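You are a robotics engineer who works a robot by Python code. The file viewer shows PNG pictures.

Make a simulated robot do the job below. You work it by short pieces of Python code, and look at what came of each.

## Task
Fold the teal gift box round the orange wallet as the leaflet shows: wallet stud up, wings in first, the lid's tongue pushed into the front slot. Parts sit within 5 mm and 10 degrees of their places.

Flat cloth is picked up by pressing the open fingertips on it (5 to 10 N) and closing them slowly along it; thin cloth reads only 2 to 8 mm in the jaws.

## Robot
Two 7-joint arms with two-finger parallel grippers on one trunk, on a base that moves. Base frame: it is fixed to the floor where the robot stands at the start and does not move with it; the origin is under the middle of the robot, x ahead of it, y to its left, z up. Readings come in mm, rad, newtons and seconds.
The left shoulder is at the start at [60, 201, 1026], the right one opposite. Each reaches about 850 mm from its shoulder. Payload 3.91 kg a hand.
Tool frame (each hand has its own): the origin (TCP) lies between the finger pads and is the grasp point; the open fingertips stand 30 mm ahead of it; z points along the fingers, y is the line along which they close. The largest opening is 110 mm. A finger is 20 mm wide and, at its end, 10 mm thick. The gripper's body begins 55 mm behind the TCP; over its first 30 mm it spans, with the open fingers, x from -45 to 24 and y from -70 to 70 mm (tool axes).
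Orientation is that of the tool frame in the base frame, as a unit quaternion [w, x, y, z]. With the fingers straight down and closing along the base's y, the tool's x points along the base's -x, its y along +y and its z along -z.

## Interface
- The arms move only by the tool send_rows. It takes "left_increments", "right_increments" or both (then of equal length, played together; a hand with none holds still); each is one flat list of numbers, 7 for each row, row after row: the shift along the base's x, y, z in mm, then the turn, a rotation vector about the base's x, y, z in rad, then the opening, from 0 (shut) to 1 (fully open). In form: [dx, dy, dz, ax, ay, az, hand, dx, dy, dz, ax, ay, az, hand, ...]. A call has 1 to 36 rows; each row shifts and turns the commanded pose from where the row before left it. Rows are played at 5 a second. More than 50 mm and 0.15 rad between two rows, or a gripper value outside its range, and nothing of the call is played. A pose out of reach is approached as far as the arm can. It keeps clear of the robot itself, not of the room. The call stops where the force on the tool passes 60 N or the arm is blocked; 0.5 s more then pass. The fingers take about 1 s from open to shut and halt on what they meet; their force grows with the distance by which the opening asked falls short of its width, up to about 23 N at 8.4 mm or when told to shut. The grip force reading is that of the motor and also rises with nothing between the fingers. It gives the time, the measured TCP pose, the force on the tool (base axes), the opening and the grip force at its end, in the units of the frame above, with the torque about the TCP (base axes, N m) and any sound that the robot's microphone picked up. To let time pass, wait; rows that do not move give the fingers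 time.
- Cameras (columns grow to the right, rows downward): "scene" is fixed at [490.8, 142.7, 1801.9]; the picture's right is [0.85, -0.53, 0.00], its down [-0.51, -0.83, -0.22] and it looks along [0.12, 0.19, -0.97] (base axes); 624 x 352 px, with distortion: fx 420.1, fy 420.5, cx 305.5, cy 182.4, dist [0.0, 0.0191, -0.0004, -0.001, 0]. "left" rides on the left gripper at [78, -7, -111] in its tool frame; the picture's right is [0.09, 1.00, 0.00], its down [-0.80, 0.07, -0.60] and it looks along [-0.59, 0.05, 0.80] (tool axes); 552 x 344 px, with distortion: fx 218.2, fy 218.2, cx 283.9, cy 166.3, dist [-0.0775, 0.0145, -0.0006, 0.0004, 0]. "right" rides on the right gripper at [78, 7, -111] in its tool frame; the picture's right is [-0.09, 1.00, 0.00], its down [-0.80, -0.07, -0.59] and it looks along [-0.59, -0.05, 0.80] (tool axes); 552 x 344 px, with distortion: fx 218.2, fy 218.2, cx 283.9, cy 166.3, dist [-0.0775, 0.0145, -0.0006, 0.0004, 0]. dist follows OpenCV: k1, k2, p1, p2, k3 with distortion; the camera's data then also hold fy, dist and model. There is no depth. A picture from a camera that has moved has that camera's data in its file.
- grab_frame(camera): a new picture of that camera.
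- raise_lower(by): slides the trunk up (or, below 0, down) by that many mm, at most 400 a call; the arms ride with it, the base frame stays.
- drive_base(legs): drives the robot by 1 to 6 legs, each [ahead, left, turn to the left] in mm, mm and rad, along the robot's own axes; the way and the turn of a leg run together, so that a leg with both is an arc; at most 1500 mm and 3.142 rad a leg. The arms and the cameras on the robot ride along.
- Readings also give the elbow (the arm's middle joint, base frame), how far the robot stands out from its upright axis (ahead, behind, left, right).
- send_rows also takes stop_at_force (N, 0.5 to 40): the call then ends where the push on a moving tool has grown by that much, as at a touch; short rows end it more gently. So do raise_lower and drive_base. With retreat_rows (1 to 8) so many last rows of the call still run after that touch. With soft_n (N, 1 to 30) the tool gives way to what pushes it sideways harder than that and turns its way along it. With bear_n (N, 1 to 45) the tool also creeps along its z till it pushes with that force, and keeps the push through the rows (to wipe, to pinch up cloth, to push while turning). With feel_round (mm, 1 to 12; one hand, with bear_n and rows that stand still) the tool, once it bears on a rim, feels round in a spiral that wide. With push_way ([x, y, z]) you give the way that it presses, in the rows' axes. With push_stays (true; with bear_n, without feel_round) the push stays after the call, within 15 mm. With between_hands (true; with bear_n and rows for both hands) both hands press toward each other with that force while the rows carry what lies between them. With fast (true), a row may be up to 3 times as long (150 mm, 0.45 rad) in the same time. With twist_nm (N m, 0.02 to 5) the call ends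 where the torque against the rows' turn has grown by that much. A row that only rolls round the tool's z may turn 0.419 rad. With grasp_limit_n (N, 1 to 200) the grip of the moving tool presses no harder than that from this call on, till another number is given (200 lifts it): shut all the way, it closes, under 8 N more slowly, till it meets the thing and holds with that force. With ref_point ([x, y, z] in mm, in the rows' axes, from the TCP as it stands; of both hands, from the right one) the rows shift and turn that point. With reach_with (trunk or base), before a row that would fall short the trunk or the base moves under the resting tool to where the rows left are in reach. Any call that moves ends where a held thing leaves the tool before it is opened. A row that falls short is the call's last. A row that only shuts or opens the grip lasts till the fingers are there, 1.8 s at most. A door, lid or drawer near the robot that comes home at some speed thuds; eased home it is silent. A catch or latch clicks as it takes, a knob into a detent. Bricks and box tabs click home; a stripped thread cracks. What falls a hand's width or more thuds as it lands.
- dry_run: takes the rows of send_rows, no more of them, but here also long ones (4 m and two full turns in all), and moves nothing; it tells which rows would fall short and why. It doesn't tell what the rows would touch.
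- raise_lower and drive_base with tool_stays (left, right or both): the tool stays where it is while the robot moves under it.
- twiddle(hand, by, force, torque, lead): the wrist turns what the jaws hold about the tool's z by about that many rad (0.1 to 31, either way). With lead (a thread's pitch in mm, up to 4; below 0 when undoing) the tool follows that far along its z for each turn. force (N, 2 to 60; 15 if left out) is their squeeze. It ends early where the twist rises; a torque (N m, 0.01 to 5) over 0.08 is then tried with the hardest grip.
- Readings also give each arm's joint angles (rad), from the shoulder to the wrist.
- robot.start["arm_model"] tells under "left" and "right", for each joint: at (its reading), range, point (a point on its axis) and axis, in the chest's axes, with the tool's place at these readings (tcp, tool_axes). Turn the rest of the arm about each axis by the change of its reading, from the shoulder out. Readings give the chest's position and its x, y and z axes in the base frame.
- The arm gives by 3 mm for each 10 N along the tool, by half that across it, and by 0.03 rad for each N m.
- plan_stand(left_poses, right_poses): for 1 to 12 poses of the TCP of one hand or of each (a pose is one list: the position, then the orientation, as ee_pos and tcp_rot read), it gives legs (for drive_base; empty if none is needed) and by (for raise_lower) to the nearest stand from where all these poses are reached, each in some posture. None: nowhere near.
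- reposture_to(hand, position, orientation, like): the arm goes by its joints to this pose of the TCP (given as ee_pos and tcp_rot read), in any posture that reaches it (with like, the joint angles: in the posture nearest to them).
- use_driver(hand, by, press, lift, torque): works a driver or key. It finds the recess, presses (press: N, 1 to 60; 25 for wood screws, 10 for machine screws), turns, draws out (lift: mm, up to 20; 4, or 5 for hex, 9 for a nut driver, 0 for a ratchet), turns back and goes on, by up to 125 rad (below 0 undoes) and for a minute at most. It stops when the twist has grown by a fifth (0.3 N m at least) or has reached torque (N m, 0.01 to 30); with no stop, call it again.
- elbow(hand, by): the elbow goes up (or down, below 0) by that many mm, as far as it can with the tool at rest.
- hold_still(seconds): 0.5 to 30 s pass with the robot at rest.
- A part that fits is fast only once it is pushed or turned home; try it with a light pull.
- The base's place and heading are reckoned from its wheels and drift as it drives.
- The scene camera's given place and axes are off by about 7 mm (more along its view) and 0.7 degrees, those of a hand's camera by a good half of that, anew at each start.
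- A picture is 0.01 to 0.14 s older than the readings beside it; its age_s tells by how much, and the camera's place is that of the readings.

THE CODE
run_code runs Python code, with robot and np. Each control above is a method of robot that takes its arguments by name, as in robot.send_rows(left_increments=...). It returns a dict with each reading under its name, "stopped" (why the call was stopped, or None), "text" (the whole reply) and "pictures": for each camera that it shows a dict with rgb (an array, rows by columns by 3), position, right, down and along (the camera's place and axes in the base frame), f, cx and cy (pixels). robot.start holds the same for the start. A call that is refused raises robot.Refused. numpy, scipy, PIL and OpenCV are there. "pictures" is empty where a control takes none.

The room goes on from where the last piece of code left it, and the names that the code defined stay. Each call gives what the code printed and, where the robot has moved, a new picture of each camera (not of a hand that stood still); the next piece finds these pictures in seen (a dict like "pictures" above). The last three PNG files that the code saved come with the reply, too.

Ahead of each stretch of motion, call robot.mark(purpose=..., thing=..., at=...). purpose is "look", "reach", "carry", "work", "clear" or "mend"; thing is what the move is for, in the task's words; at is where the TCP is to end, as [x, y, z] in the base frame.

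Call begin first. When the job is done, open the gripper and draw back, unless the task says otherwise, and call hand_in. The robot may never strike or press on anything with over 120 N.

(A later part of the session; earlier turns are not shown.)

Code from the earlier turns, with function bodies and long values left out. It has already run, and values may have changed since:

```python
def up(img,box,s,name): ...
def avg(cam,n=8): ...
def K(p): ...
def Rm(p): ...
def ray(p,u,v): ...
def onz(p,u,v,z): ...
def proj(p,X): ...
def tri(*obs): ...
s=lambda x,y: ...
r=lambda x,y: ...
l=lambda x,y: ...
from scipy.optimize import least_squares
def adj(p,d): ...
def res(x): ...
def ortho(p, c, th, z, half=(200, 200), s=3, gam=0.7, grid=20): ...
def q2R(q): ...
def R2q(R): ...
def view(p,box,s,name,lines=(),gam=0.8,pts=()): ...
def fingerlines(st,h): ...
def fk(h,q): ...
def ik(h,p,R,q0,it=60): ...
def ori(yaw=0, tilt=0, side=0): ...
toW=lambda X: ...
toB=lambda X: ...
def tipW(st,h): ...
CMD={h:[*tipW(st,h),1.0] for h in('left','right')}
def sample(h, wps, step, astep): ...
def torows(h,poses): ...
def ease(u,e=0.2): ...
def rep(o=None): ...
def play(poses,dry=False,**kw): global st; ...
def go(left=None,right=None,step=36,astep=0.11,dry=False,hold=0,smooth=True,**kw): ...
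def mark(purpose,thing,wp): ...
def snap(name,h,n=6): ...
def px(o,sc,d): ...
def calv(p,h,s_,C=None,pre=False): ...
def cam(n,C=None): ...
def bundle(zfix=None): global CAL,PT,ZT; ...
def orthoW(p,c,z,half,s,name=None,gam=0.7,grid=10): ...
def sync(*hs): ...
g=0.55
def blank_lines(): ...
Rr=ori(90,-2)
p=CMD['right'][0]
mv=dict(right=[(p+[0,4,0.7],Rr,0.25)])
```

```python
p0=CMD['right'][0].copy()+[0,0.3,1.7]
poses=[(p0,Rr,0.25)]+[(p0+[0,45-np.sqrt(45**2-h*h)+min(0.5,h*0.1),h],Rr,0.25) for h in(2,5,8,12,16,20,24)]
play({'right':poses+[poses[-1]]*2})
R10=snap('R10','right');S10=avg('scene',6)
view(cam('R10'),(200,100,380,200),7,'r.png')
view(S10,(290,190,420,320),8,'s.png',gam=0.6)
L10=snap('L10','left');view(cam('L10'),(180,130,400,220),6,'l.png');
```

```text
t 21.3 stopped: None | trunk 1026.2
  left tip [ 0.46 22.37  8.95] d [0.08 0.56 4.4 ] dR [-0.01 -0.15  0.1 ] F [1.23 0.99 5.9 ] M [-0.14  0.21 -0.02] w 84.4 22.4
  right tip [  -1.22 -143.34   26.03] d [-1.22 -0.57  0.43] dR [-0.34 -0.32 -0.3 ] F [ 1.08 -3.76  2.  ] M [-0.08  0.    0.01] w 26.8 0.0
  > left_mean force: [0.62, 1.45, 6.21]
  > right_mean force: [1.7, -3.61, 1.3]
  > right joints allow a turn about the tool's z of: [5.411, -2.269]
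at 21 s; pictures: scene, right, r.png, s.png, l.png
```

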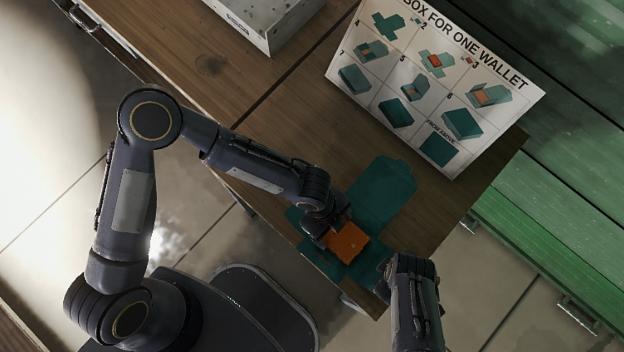

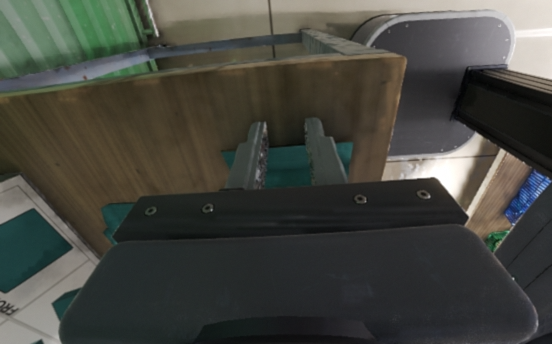

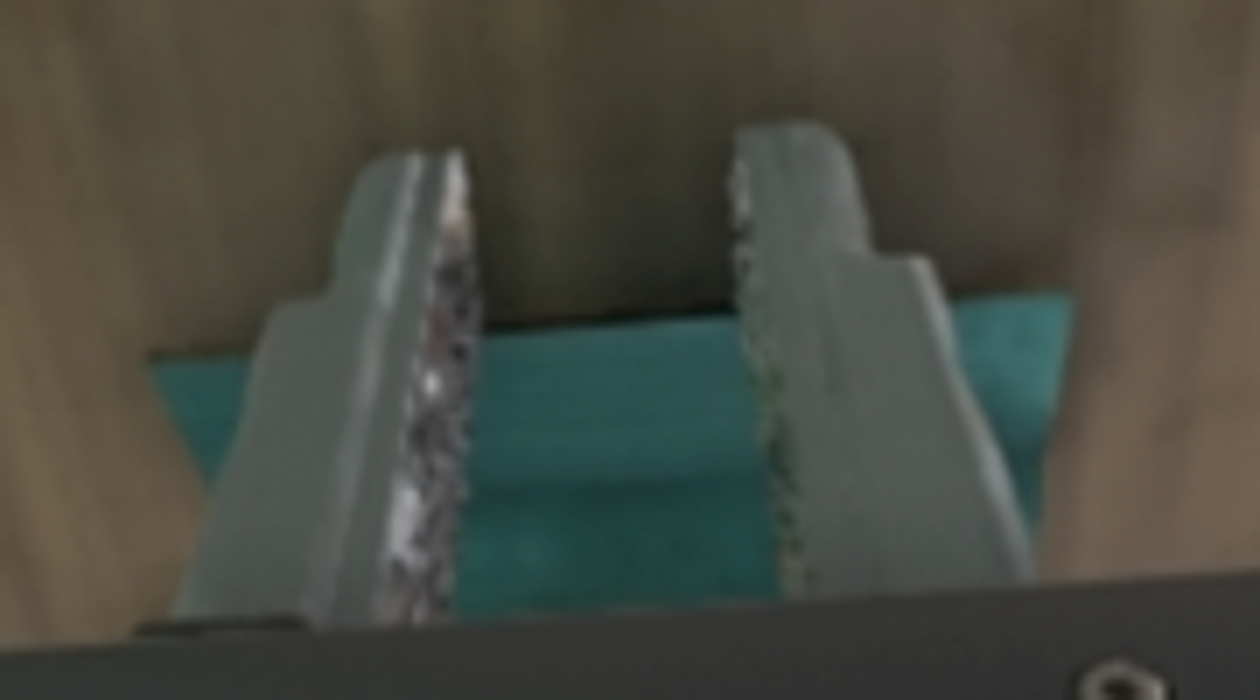

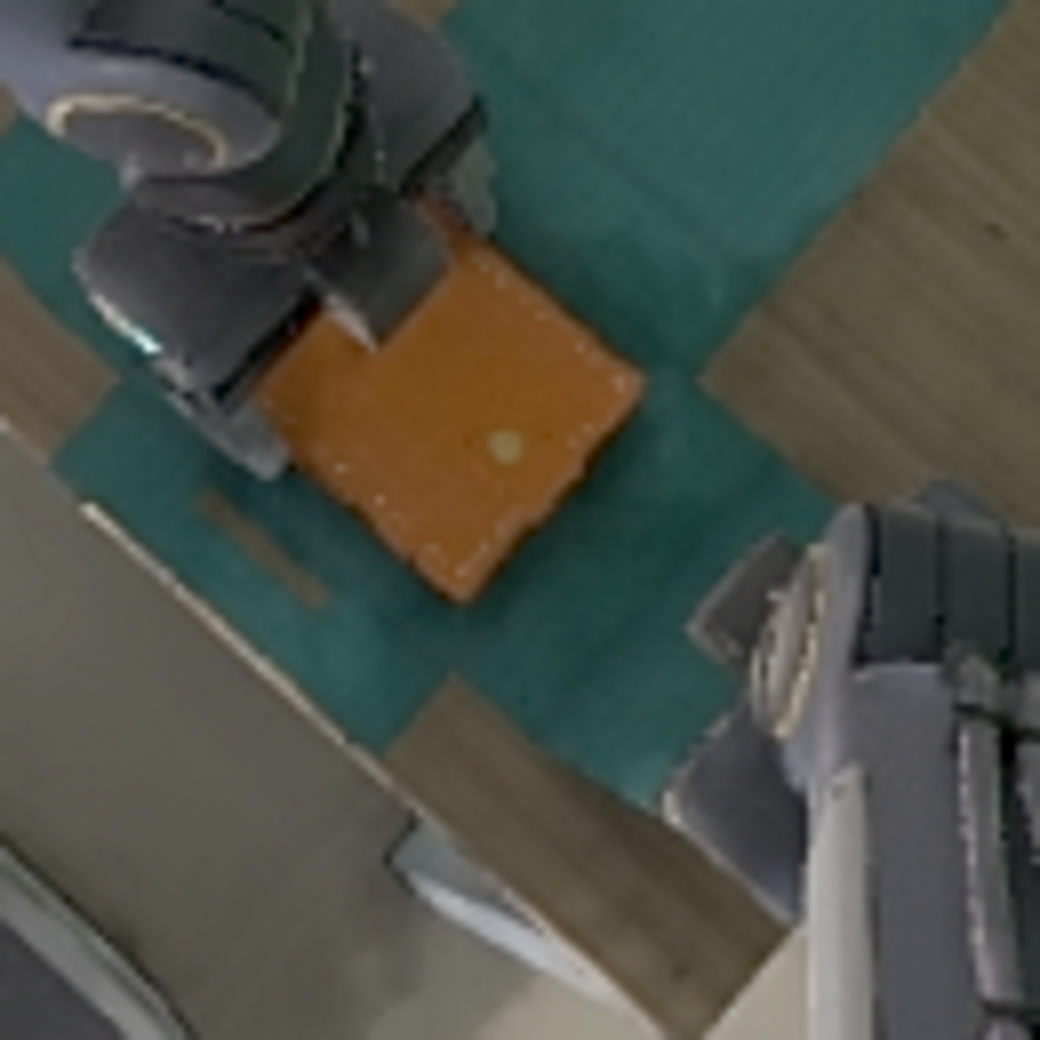

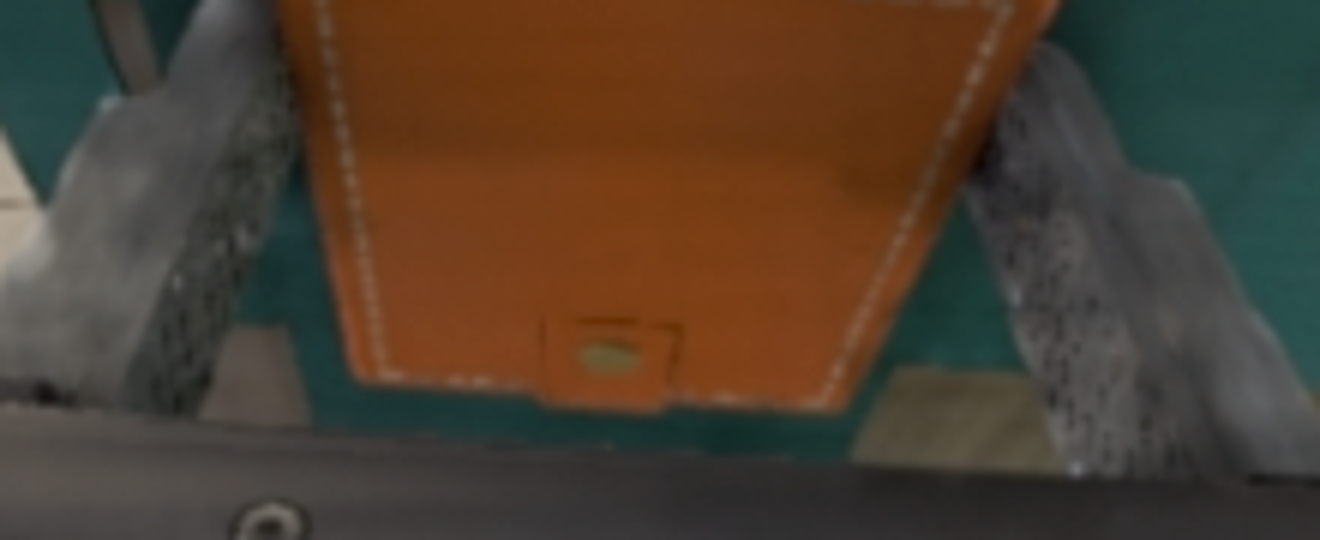

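```python
def wingpt(sg,al,be,s_=45.3,wall=32,off=0):
    a,c=np.radians(al),np.radians(al+be);n=c if s_>0 else a
    return np.array([0,sg*(64+wall*np.cos(a)+s_*np.cos(c)+off*np.sin(n)),0.6+wall*np.sin(a)+s_*np.sin(c)-off*np.cos(n)])
def edge(E,R,g,x=-10):return(np.array(E,float)-x*R[:,0],R,g)
def wing_lines(sg,al,be,d=(0,0,0)):
    h0=np.array([0,sg*64,0.6]);h1=wingpt(sg,al,0,0);t=wingpt(sg,al,be);e=np.array([1.,0,0])
    return[[toB(v+d) for v in L] for L in([h0+56*e,h1+56*e,t+50*e,t-50*e,h1-56*e,h0-56*e],[h1+56*e,h1-56*e])]
E0=CMD['right'][0]-10*Rr[:,0];print(E0,wingpt(-1,0,34.5,off=.6))
offR=E0-wingpt(-1,0,34.5,off=.6)
w=[edge(wingpt(-1,al,be,off=.6)+offR,ori(90,t),0.25) for al,be,t in[(8,38,0),(18,41,4),(30,43,10),(42,45,17),(54,47,24),(64,49,30)]]
mark('work','right wing',w[-1])
go(right=w,step=9,astep=0.07,hold=3)
R11=snap('R11','right');S11=calv(avg('scene',6),'scene',None)
view(cam('R11'),(130,20,430,200),5,'r.png',wing_lines(-1,64,49))
view(S11,(290,190,420,320),8,'s.png',wing_lines(-1,64,49),gam=0.6);
```

```text
[   0.   -132.77   25.25] [   0.   -133.67   25.76]
t 24.2 stopped: None | trunk 1026.2
  left tip [ 0.46 22.37  8.95] d [0.08 0.56 4.4 ] dR [-0.01 -0.15  0.1 ] F [1.02 0.64 5.7 ] M [-0.12  0.26 -0.02] w 84.4 22.3
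  right tip [ -0.77 -66.5   66.54] d [-0.77  2.14  0.76] dR [ 0.08 -0.37 -0.1 ] F [ 0.06  0.92 -0.2 ] M [ 0.04 -0.   -0.01] w 27.3 0.6
  > left_mean force: [0.67, 1.36, 6.18]
  > right_mean force: [-0.03, -0.25, 0.34]
  > right joints allow a turn about the tool's z of: [5.411, -2.269]
at 24 s; pictures: scene, right, r.png, s.png
```

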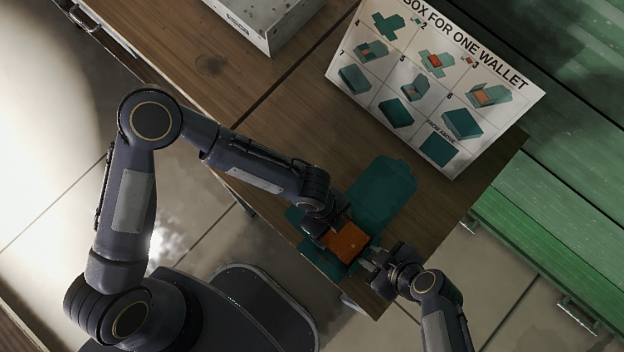

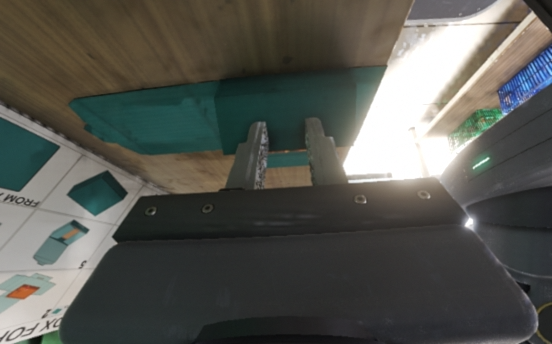

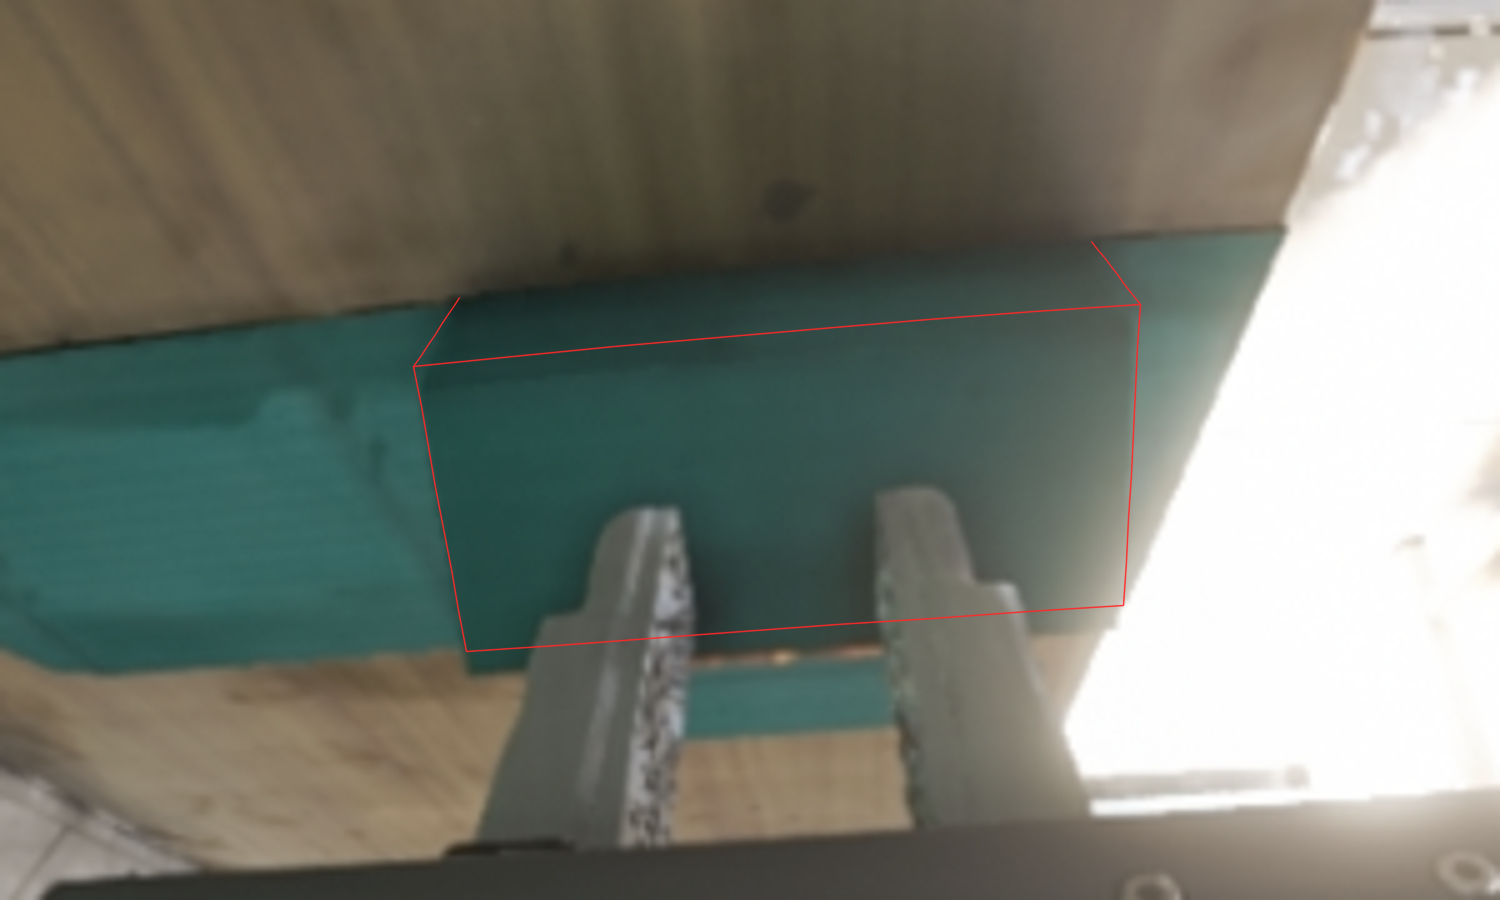

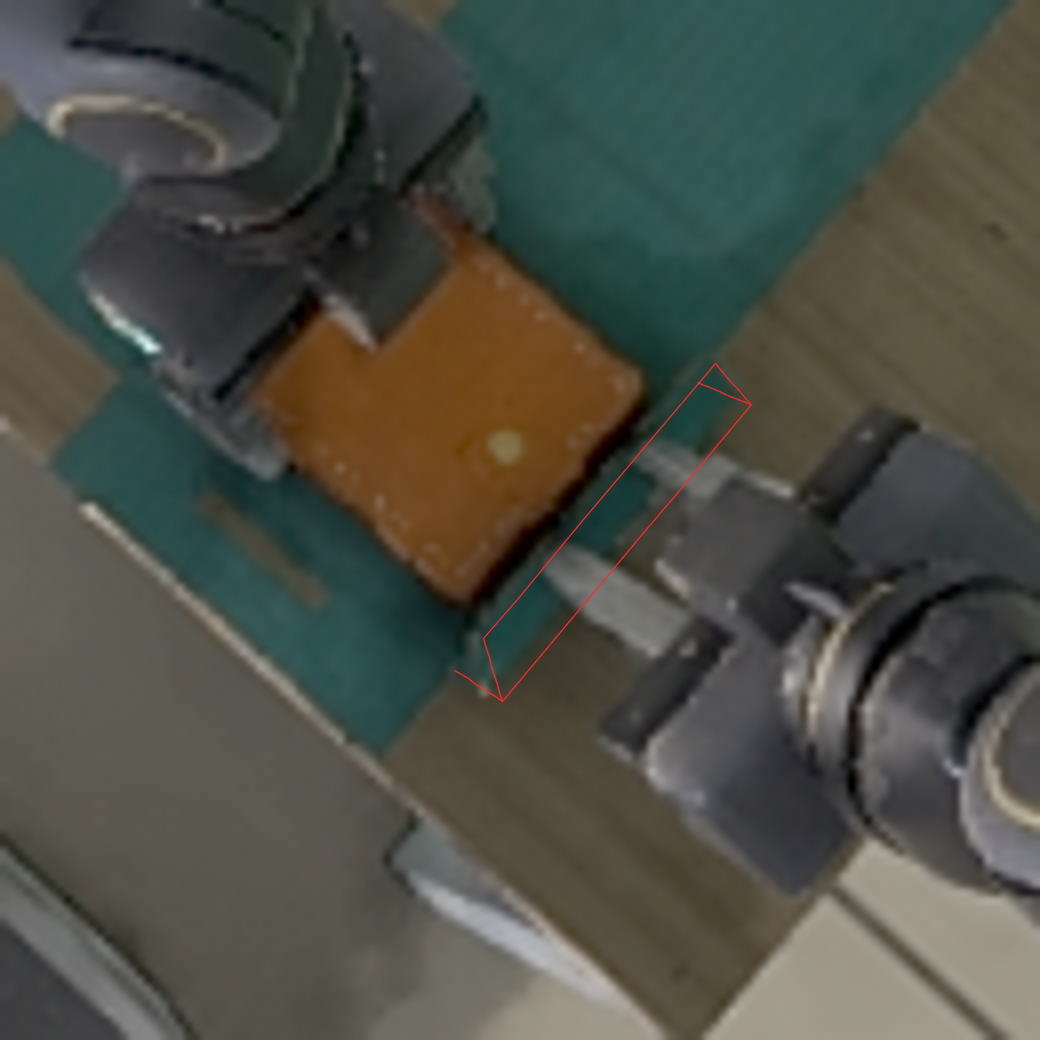

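```python
R30=ori(90,30)
w=[edge((0,-80,45),R30,0.25),edge((0,-87,25),R30,0.25)]
mark('work','right wing',w[-1])
go(right=w,step=14,hold=2)
R12=snap('R12','right');S12=calv(avg('scene',6),'scene',None)
view(cam('R12'),(130,60,430,220),5,'r.png',wing_lines(-1,55,30))
view(S12,(290,190,420,320),8,'s.png',wing_lines(-1,55,30),gam=0.6);
```

```text
t 25.5 stopped: None | trunk 1026.2
  left tip [ 0.46 22.37  8.95] d [0.08 0.56 4.4 ] dR [-0.01 -0.15  0.1 ] F [0.64 0.75 6.1 ] M [-0.1   0.2   0.01] w 84.4 22.5
  right tip [ -1.37 -96.36  21.34] d [-1.37 -0.7   1.34] dR [ 0.08 -0.37 -0.1 ] F [-0.08  0.44  0.6 ] M [-0.01 -0.03  0.01] w 27.3 0.1
  > left_mean force: [0.96, 1.15, 6.7]
  > right_mean force: [-0.17, -0.25, -0.51]
  > right joints allow a turn about the tool's z of: [5.585, -2.269]
at 26 s; pictures: scene, right, r.png, s.png
```

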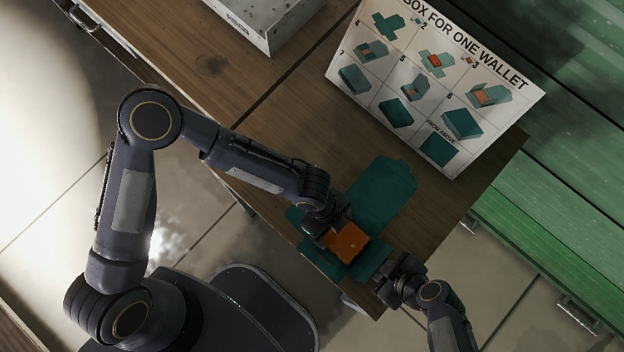

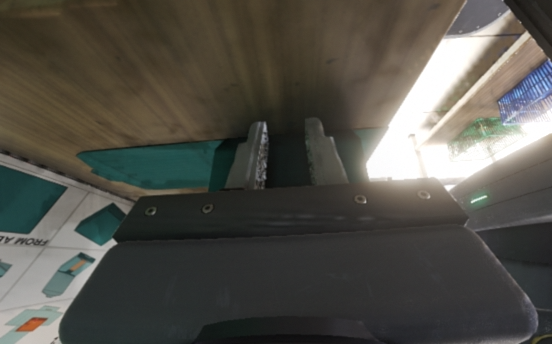

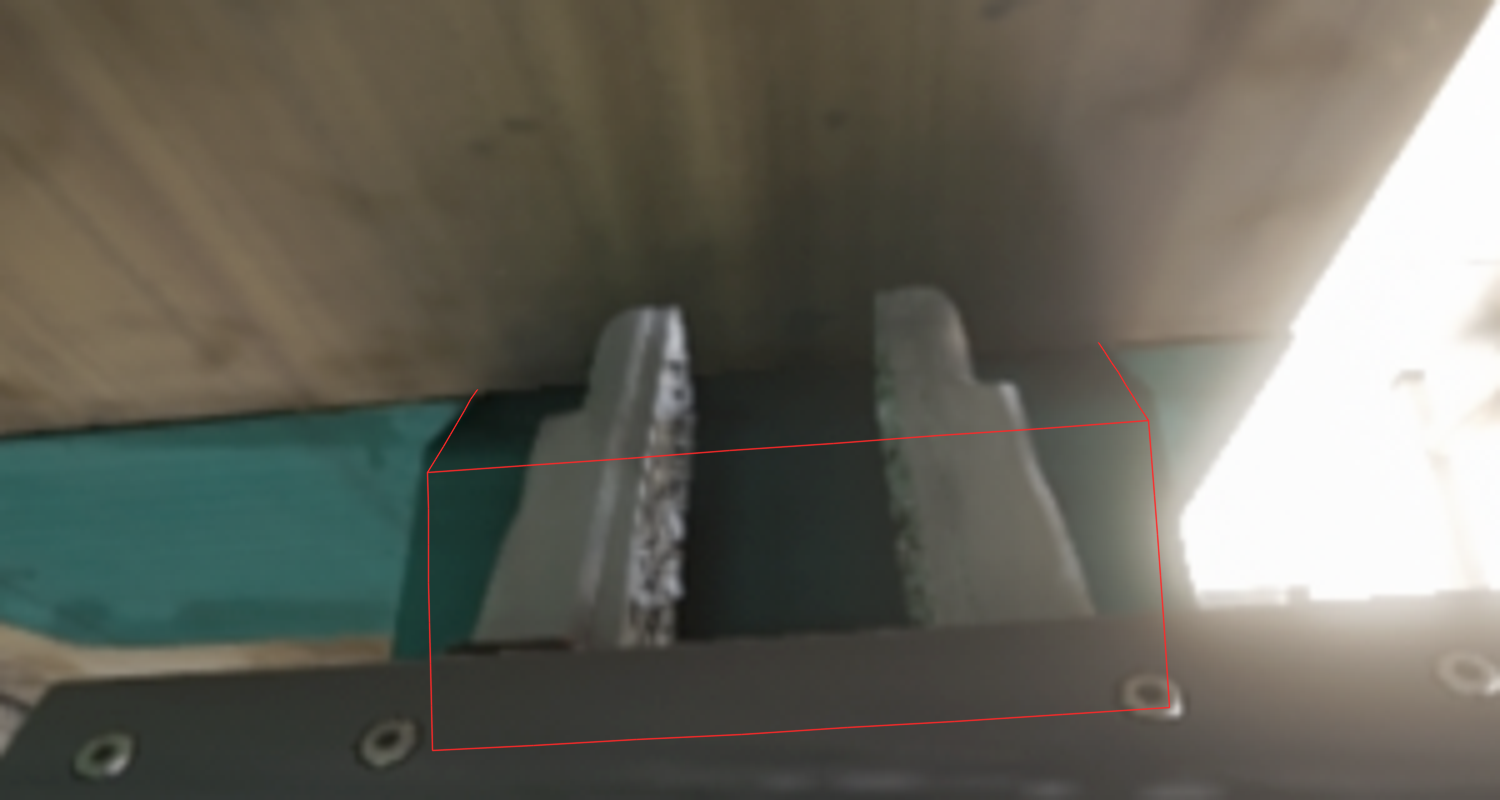

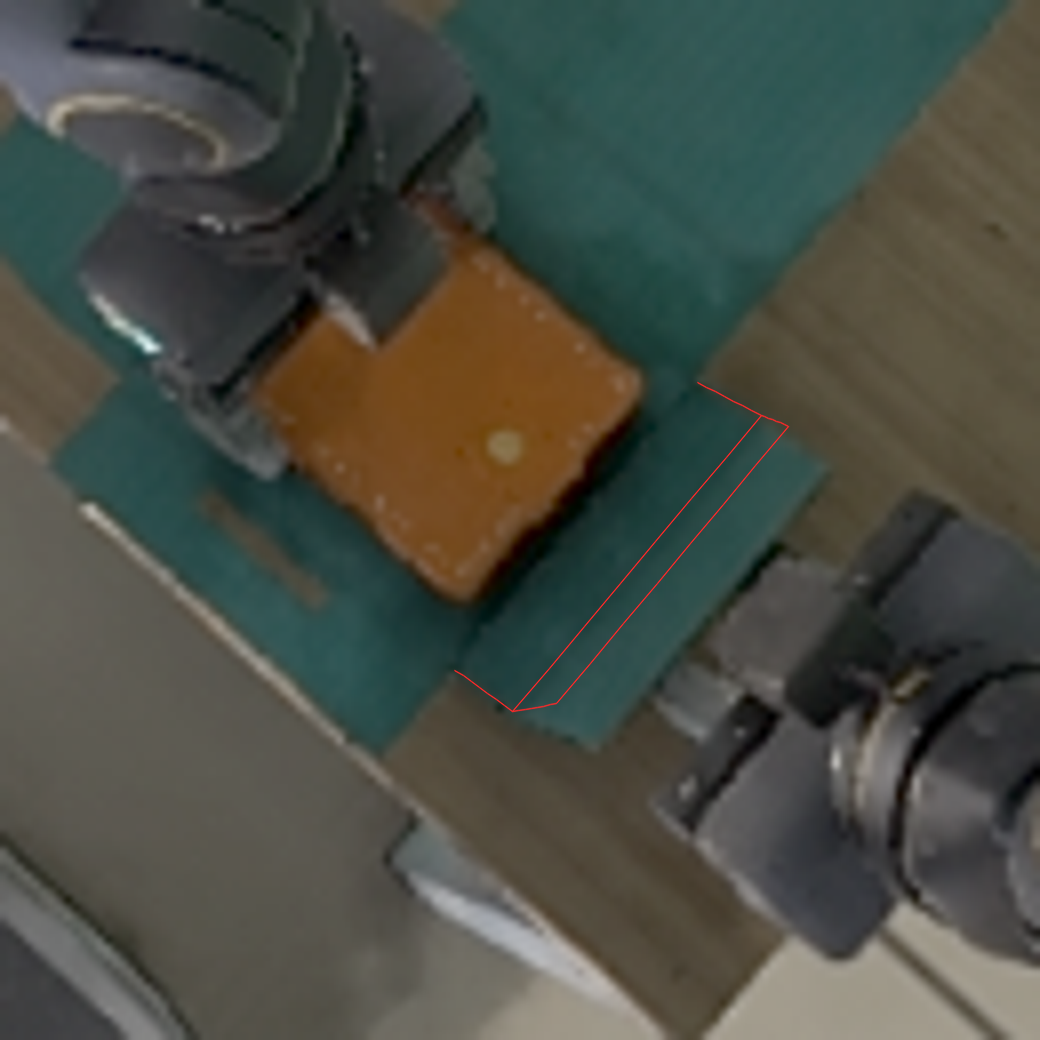

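```python
def fitwing(sg,obs,x0=(60,30)):
    # obs: (cam, key, u, v); key: cF,cB crease ends; tF,tB tip corners
    def P_(x,k):
        e=1 if k[1]=='B' else -1
        return toB(wingpt(sg,x[0],0,0)+[56*e,0,0]) if k[0]=='c' else toB(wingpt(sg,*x)+[50.5*e,0,0])
    f=lambda x:np.concatenate([proj(c,P_(x,k))[0]-[u,v] for c,k,u,v in obs])
    r_=least_squares(f,x0);print('wall, wing',r_.x,'res',r_.fun)
def ob(c,o,sc,**d):return[(c,k,*v) for k,v in px(o,sc,d).items()]
fitwing(-1,ob(cam('R11'),(130,20),5,cB=(424,386),cF=(1130,322),tB=(467,674))+ob(S11,(290,190),8,cF=(485,695),tF=(473,632)))
fitwing(-1,ob(cam('R12'),(130,60),5,cB=(427,445),cF=(1152,395))+ob(S12,(290,190),8,tB=(826,466),tF=(594,751)))
w=[edge(wingpt(-1,al,0,0,wall=26,off=.6),R30,0.25) for al in(55,70,85,100,114)]
mark('work','right wing',w[-1])
go(right=w,step=5,hold=3,smooth=False,stop_at_force=6)
R13=snap('R13','right');S13=calv(avg('scene',6),'scene',None)
view(cam('R13'),(130,60,430,220),5,'r.png',wing_lines(-1,114,22))
view(S13,(290,190,420,320),8,'s.png',wing_lines(-1,114,22),gam=0.6);
```

```text
wall, wing [70.56 41.92] res [-0.74  0.31  1.28  0.99  0.32 -0.94  1.03 -0.26  0.12  0.03]
wall, wing [47.28 21.23] res [-1.22  0.48 -0.31 -0.24  0.5  -0.19  0.46 -0.79]
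t 28.0 stopped: None | trunk 1026.2
  left tip [ 0.52 22.4   8.94] d [0.13 0.59 4.39] dR [ 0.05 -0.22  0.2 ] F [0.77 1.54 7.1 ] M [-0.11  0.19  0.  ] w 84.4 22.5
  right tip [ -0.3  -61.74  19.94] d [-0.3   0.9   0.35] dR [ 0.08 -0.37 -0.1 ] F [ 0.61 -0.39  1.1 ] M [ 0.06 -0.03 -0.03] w 27.1 0.1
  > left_mean force: [0.65, 1.16, 6.16]
  > right_mean force: [0.74, -0.58, 0.76]
  > right joints allow a turn about the tool's z of: [5.585, -2.269]
at 28 s; pictures: scene, right, r.png, s.png
```

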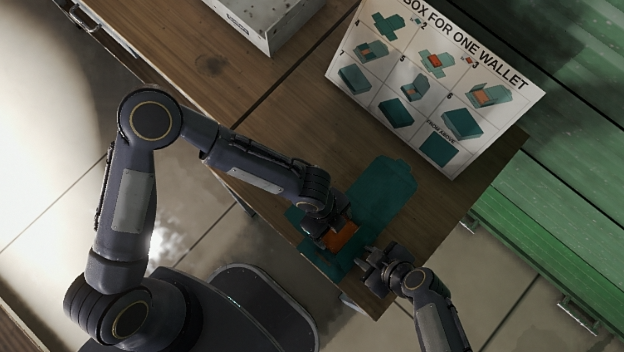

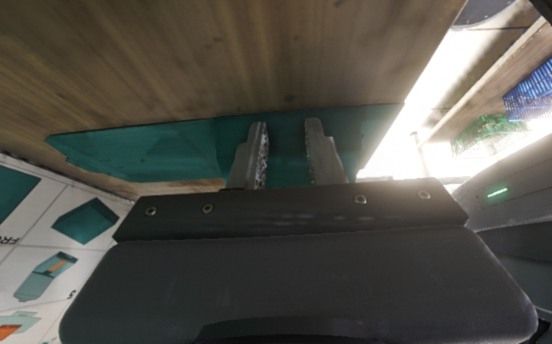

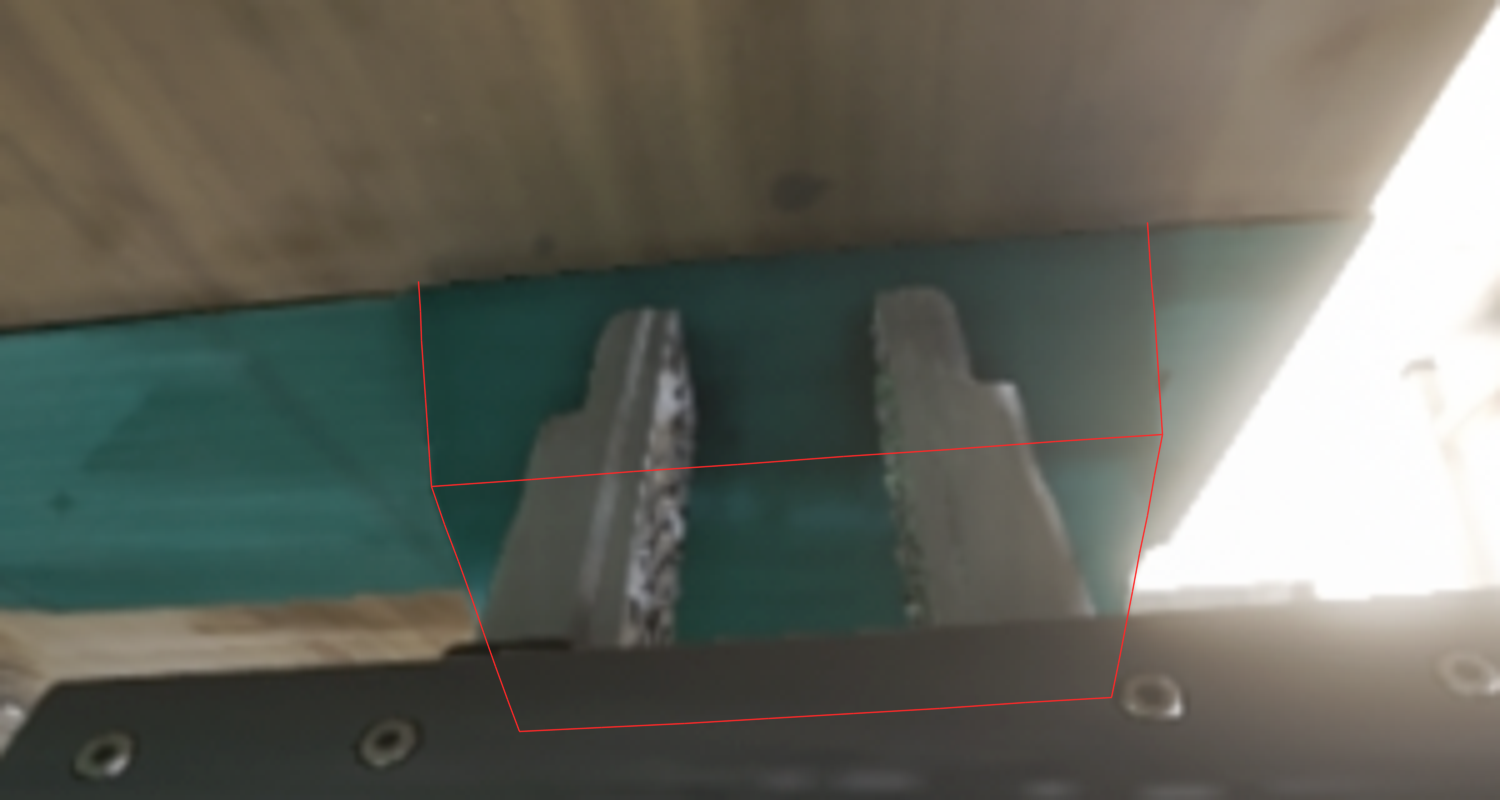

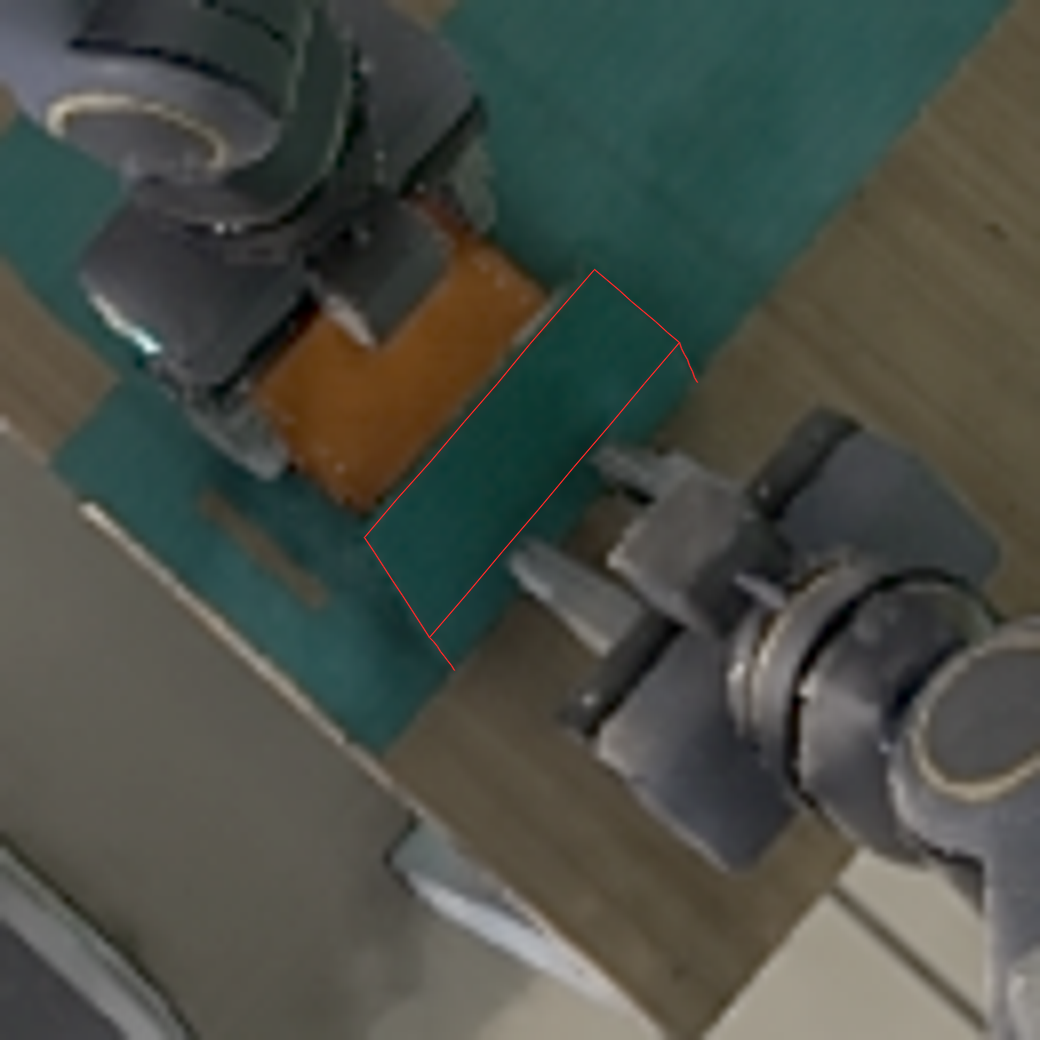

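```python
fitwing(-1,ob(cam('R13'),(130,60),5,cB=(436,497),cF=(1158,446))+ob(S13,(290,190),8,tB=(580,262)),(115,20))
R40=ori(90,40)
w=[edge((0,-66,36),ori(90,34),0.25),edge((0,-58,66),R40,0.25)]
mark('work','right wing',w[-1])
go(right=w,step=10,hold=2)
R14=snap('R14','right');S14=calv(avg('scene',6),'scene',None)
view(cam('R14'),(130,40,430,200),5,'r.png',wing_lines(-1,93,21))
view(S14,(290,190,420,320),8,'s.png',wing_lines(-1,93,21),gam=0.6);
```

```text
wall, wing [117.51  23.46] res [-0.11 -2.19  0.04 -2.29  0.19 -0.37]
t 29.5 stopped: None | trunk 1026.2
  left tip [ 0.49 22.3   8.94] d [0.11 0.5  4.39] dR [ 0.05 -0.22  0.2 ] F [2.25 0.9  6.  ] M [-0.08  0.29 -0.01] w 84.4 22.6
  right tip [ -0.81 -64.72  59.44] d [-0.81  0.94 -0.13] dR [ 0.07 -0.23 -0.22] F [-0.88 -0.16  0.  ] M [ 0.01  0.03 -0.01] w 27.2 0.2
  > left_mean force: [0.62, 1.06, 6.35]
  > right_mean force: [0.3, 0.13, 0.49]
  > right joints allow a turn about the tool's z of: [5.585, -2.269]
at 30 s; pictures: scene, right, r.png, s.png
```

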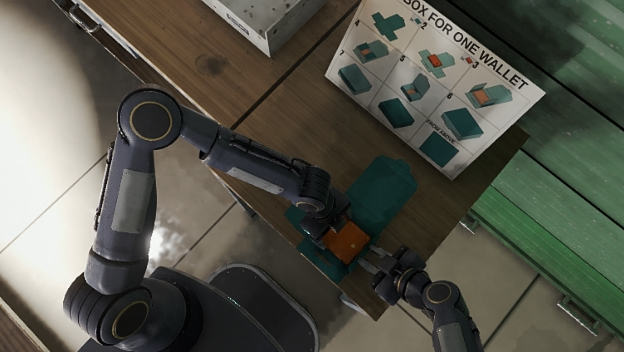

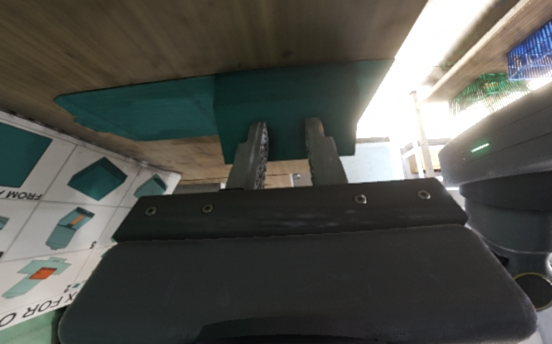

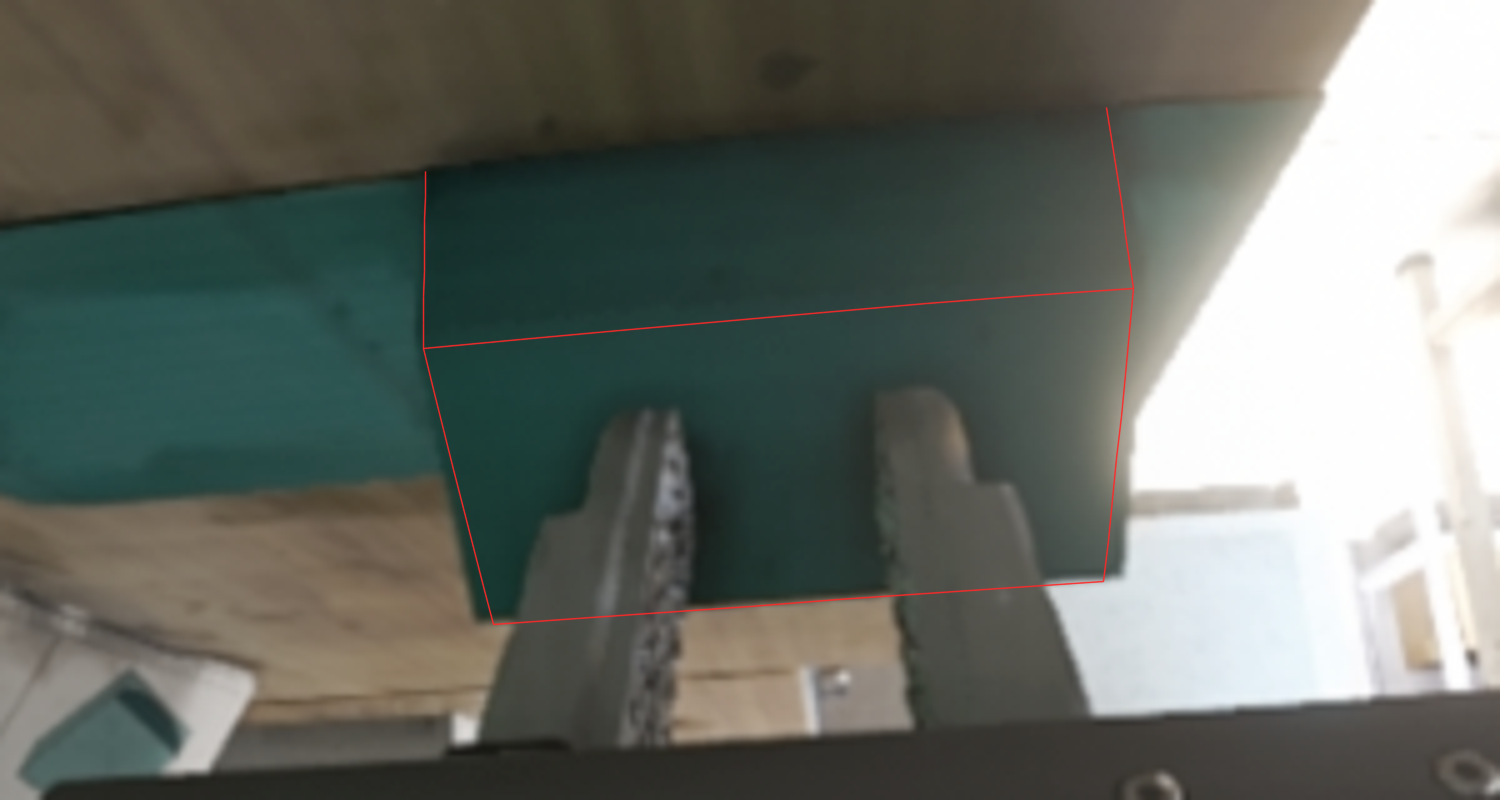

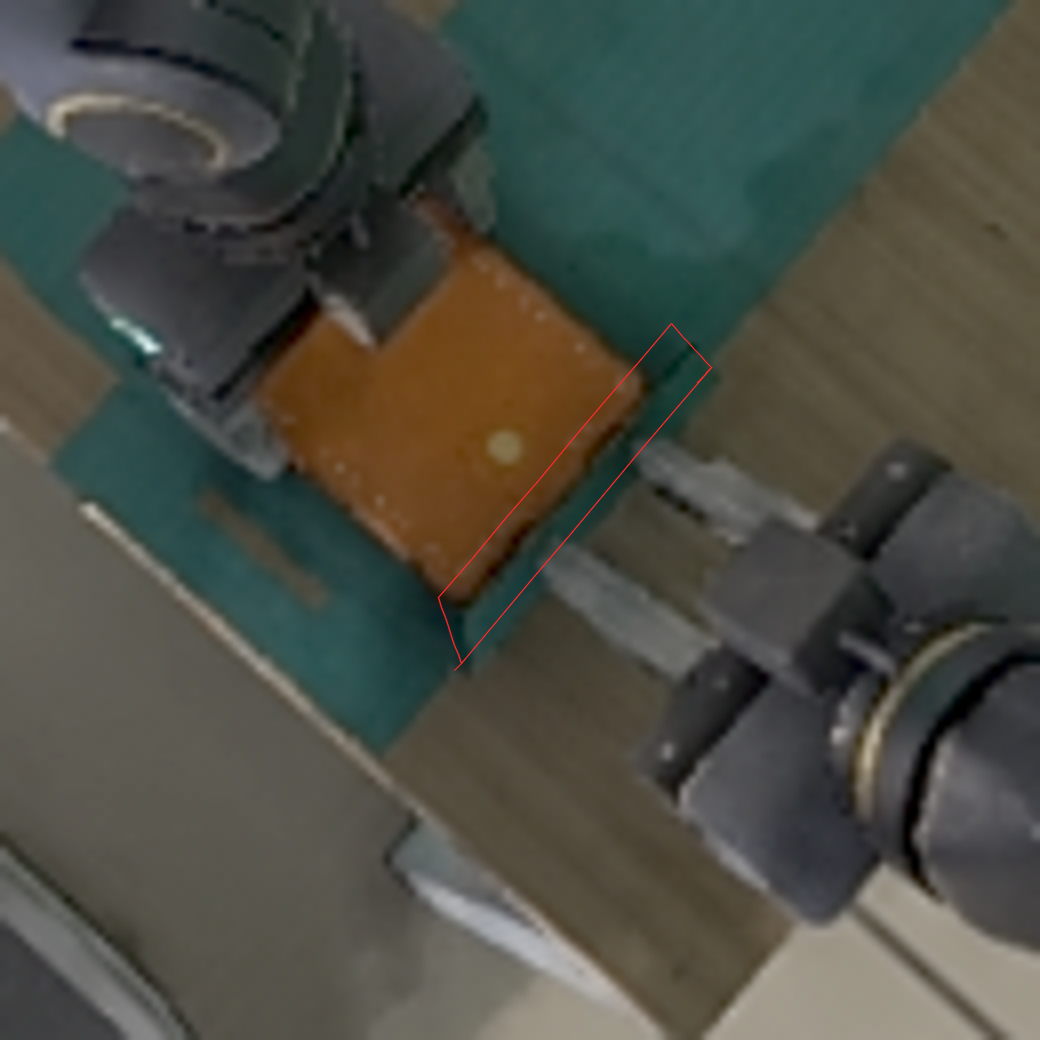

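```python
fitwing(-1,ob(cam('R14'),(130,40),5,tB=(477,621),tF=(1123,574))+ob(S14,(290,190),8,tF=(466,617)),(85,20))
w=[edge((0,b,z),R40,0.25,10) for b,z in[(-55,53),(-38,50),(-24,47),(-21,40),(-26,31),(-33,26)]]
mark('work','right wing',w[-1])
go(right=w,step=8,hold=2)
R15=snap('R15','right');S15=calv(avg('scene',6),'scene',None);L15=snap('L15','left')
view(cam('R15'),(130,60,430,220),5,'r.png',wing_lines(-1,86,105))
view(S15,(290,190,420,320),8,'s.png',wing_lines(-1,86,105),gam=0.6)
view(cam('L15'),(130,60,430,220),5,'l.png',wing_lines(-1,86,105));
```

```text
wall, wing [85.12 23.42] res [-0.83 -0.02 -0.61  0.12 -0.63  0.31]
t 32.0 stopped: None | trunk 1026.9
  left tip [ 0.49 22.3   8.94] d [0.11 0.5  4.39] dR [ 0.05 -0.22  0.2 ] F [0.64 0.75 7.4 ] M [-0.13  0.2   0.02] w 84.4 22.2
  right tip [  0.07 -24.21  34.13] d [0.07 1.13 1.7 ] dR [ 0.33 -0.21 -0.12] F [-0.67  1.97  4.8 ] M [0.11 0.03 0.04] w 27.2 0.0
  > left_mean force: [1.4, 0.41, 6.01]
  > right_mean force: [-0.37, 1.38, 4.96]
  > right joints allow a turn about the tool's z of: [5.585, -2.269]
at 32 s; pictures: scene, right, r.png, s.png, l.png
```

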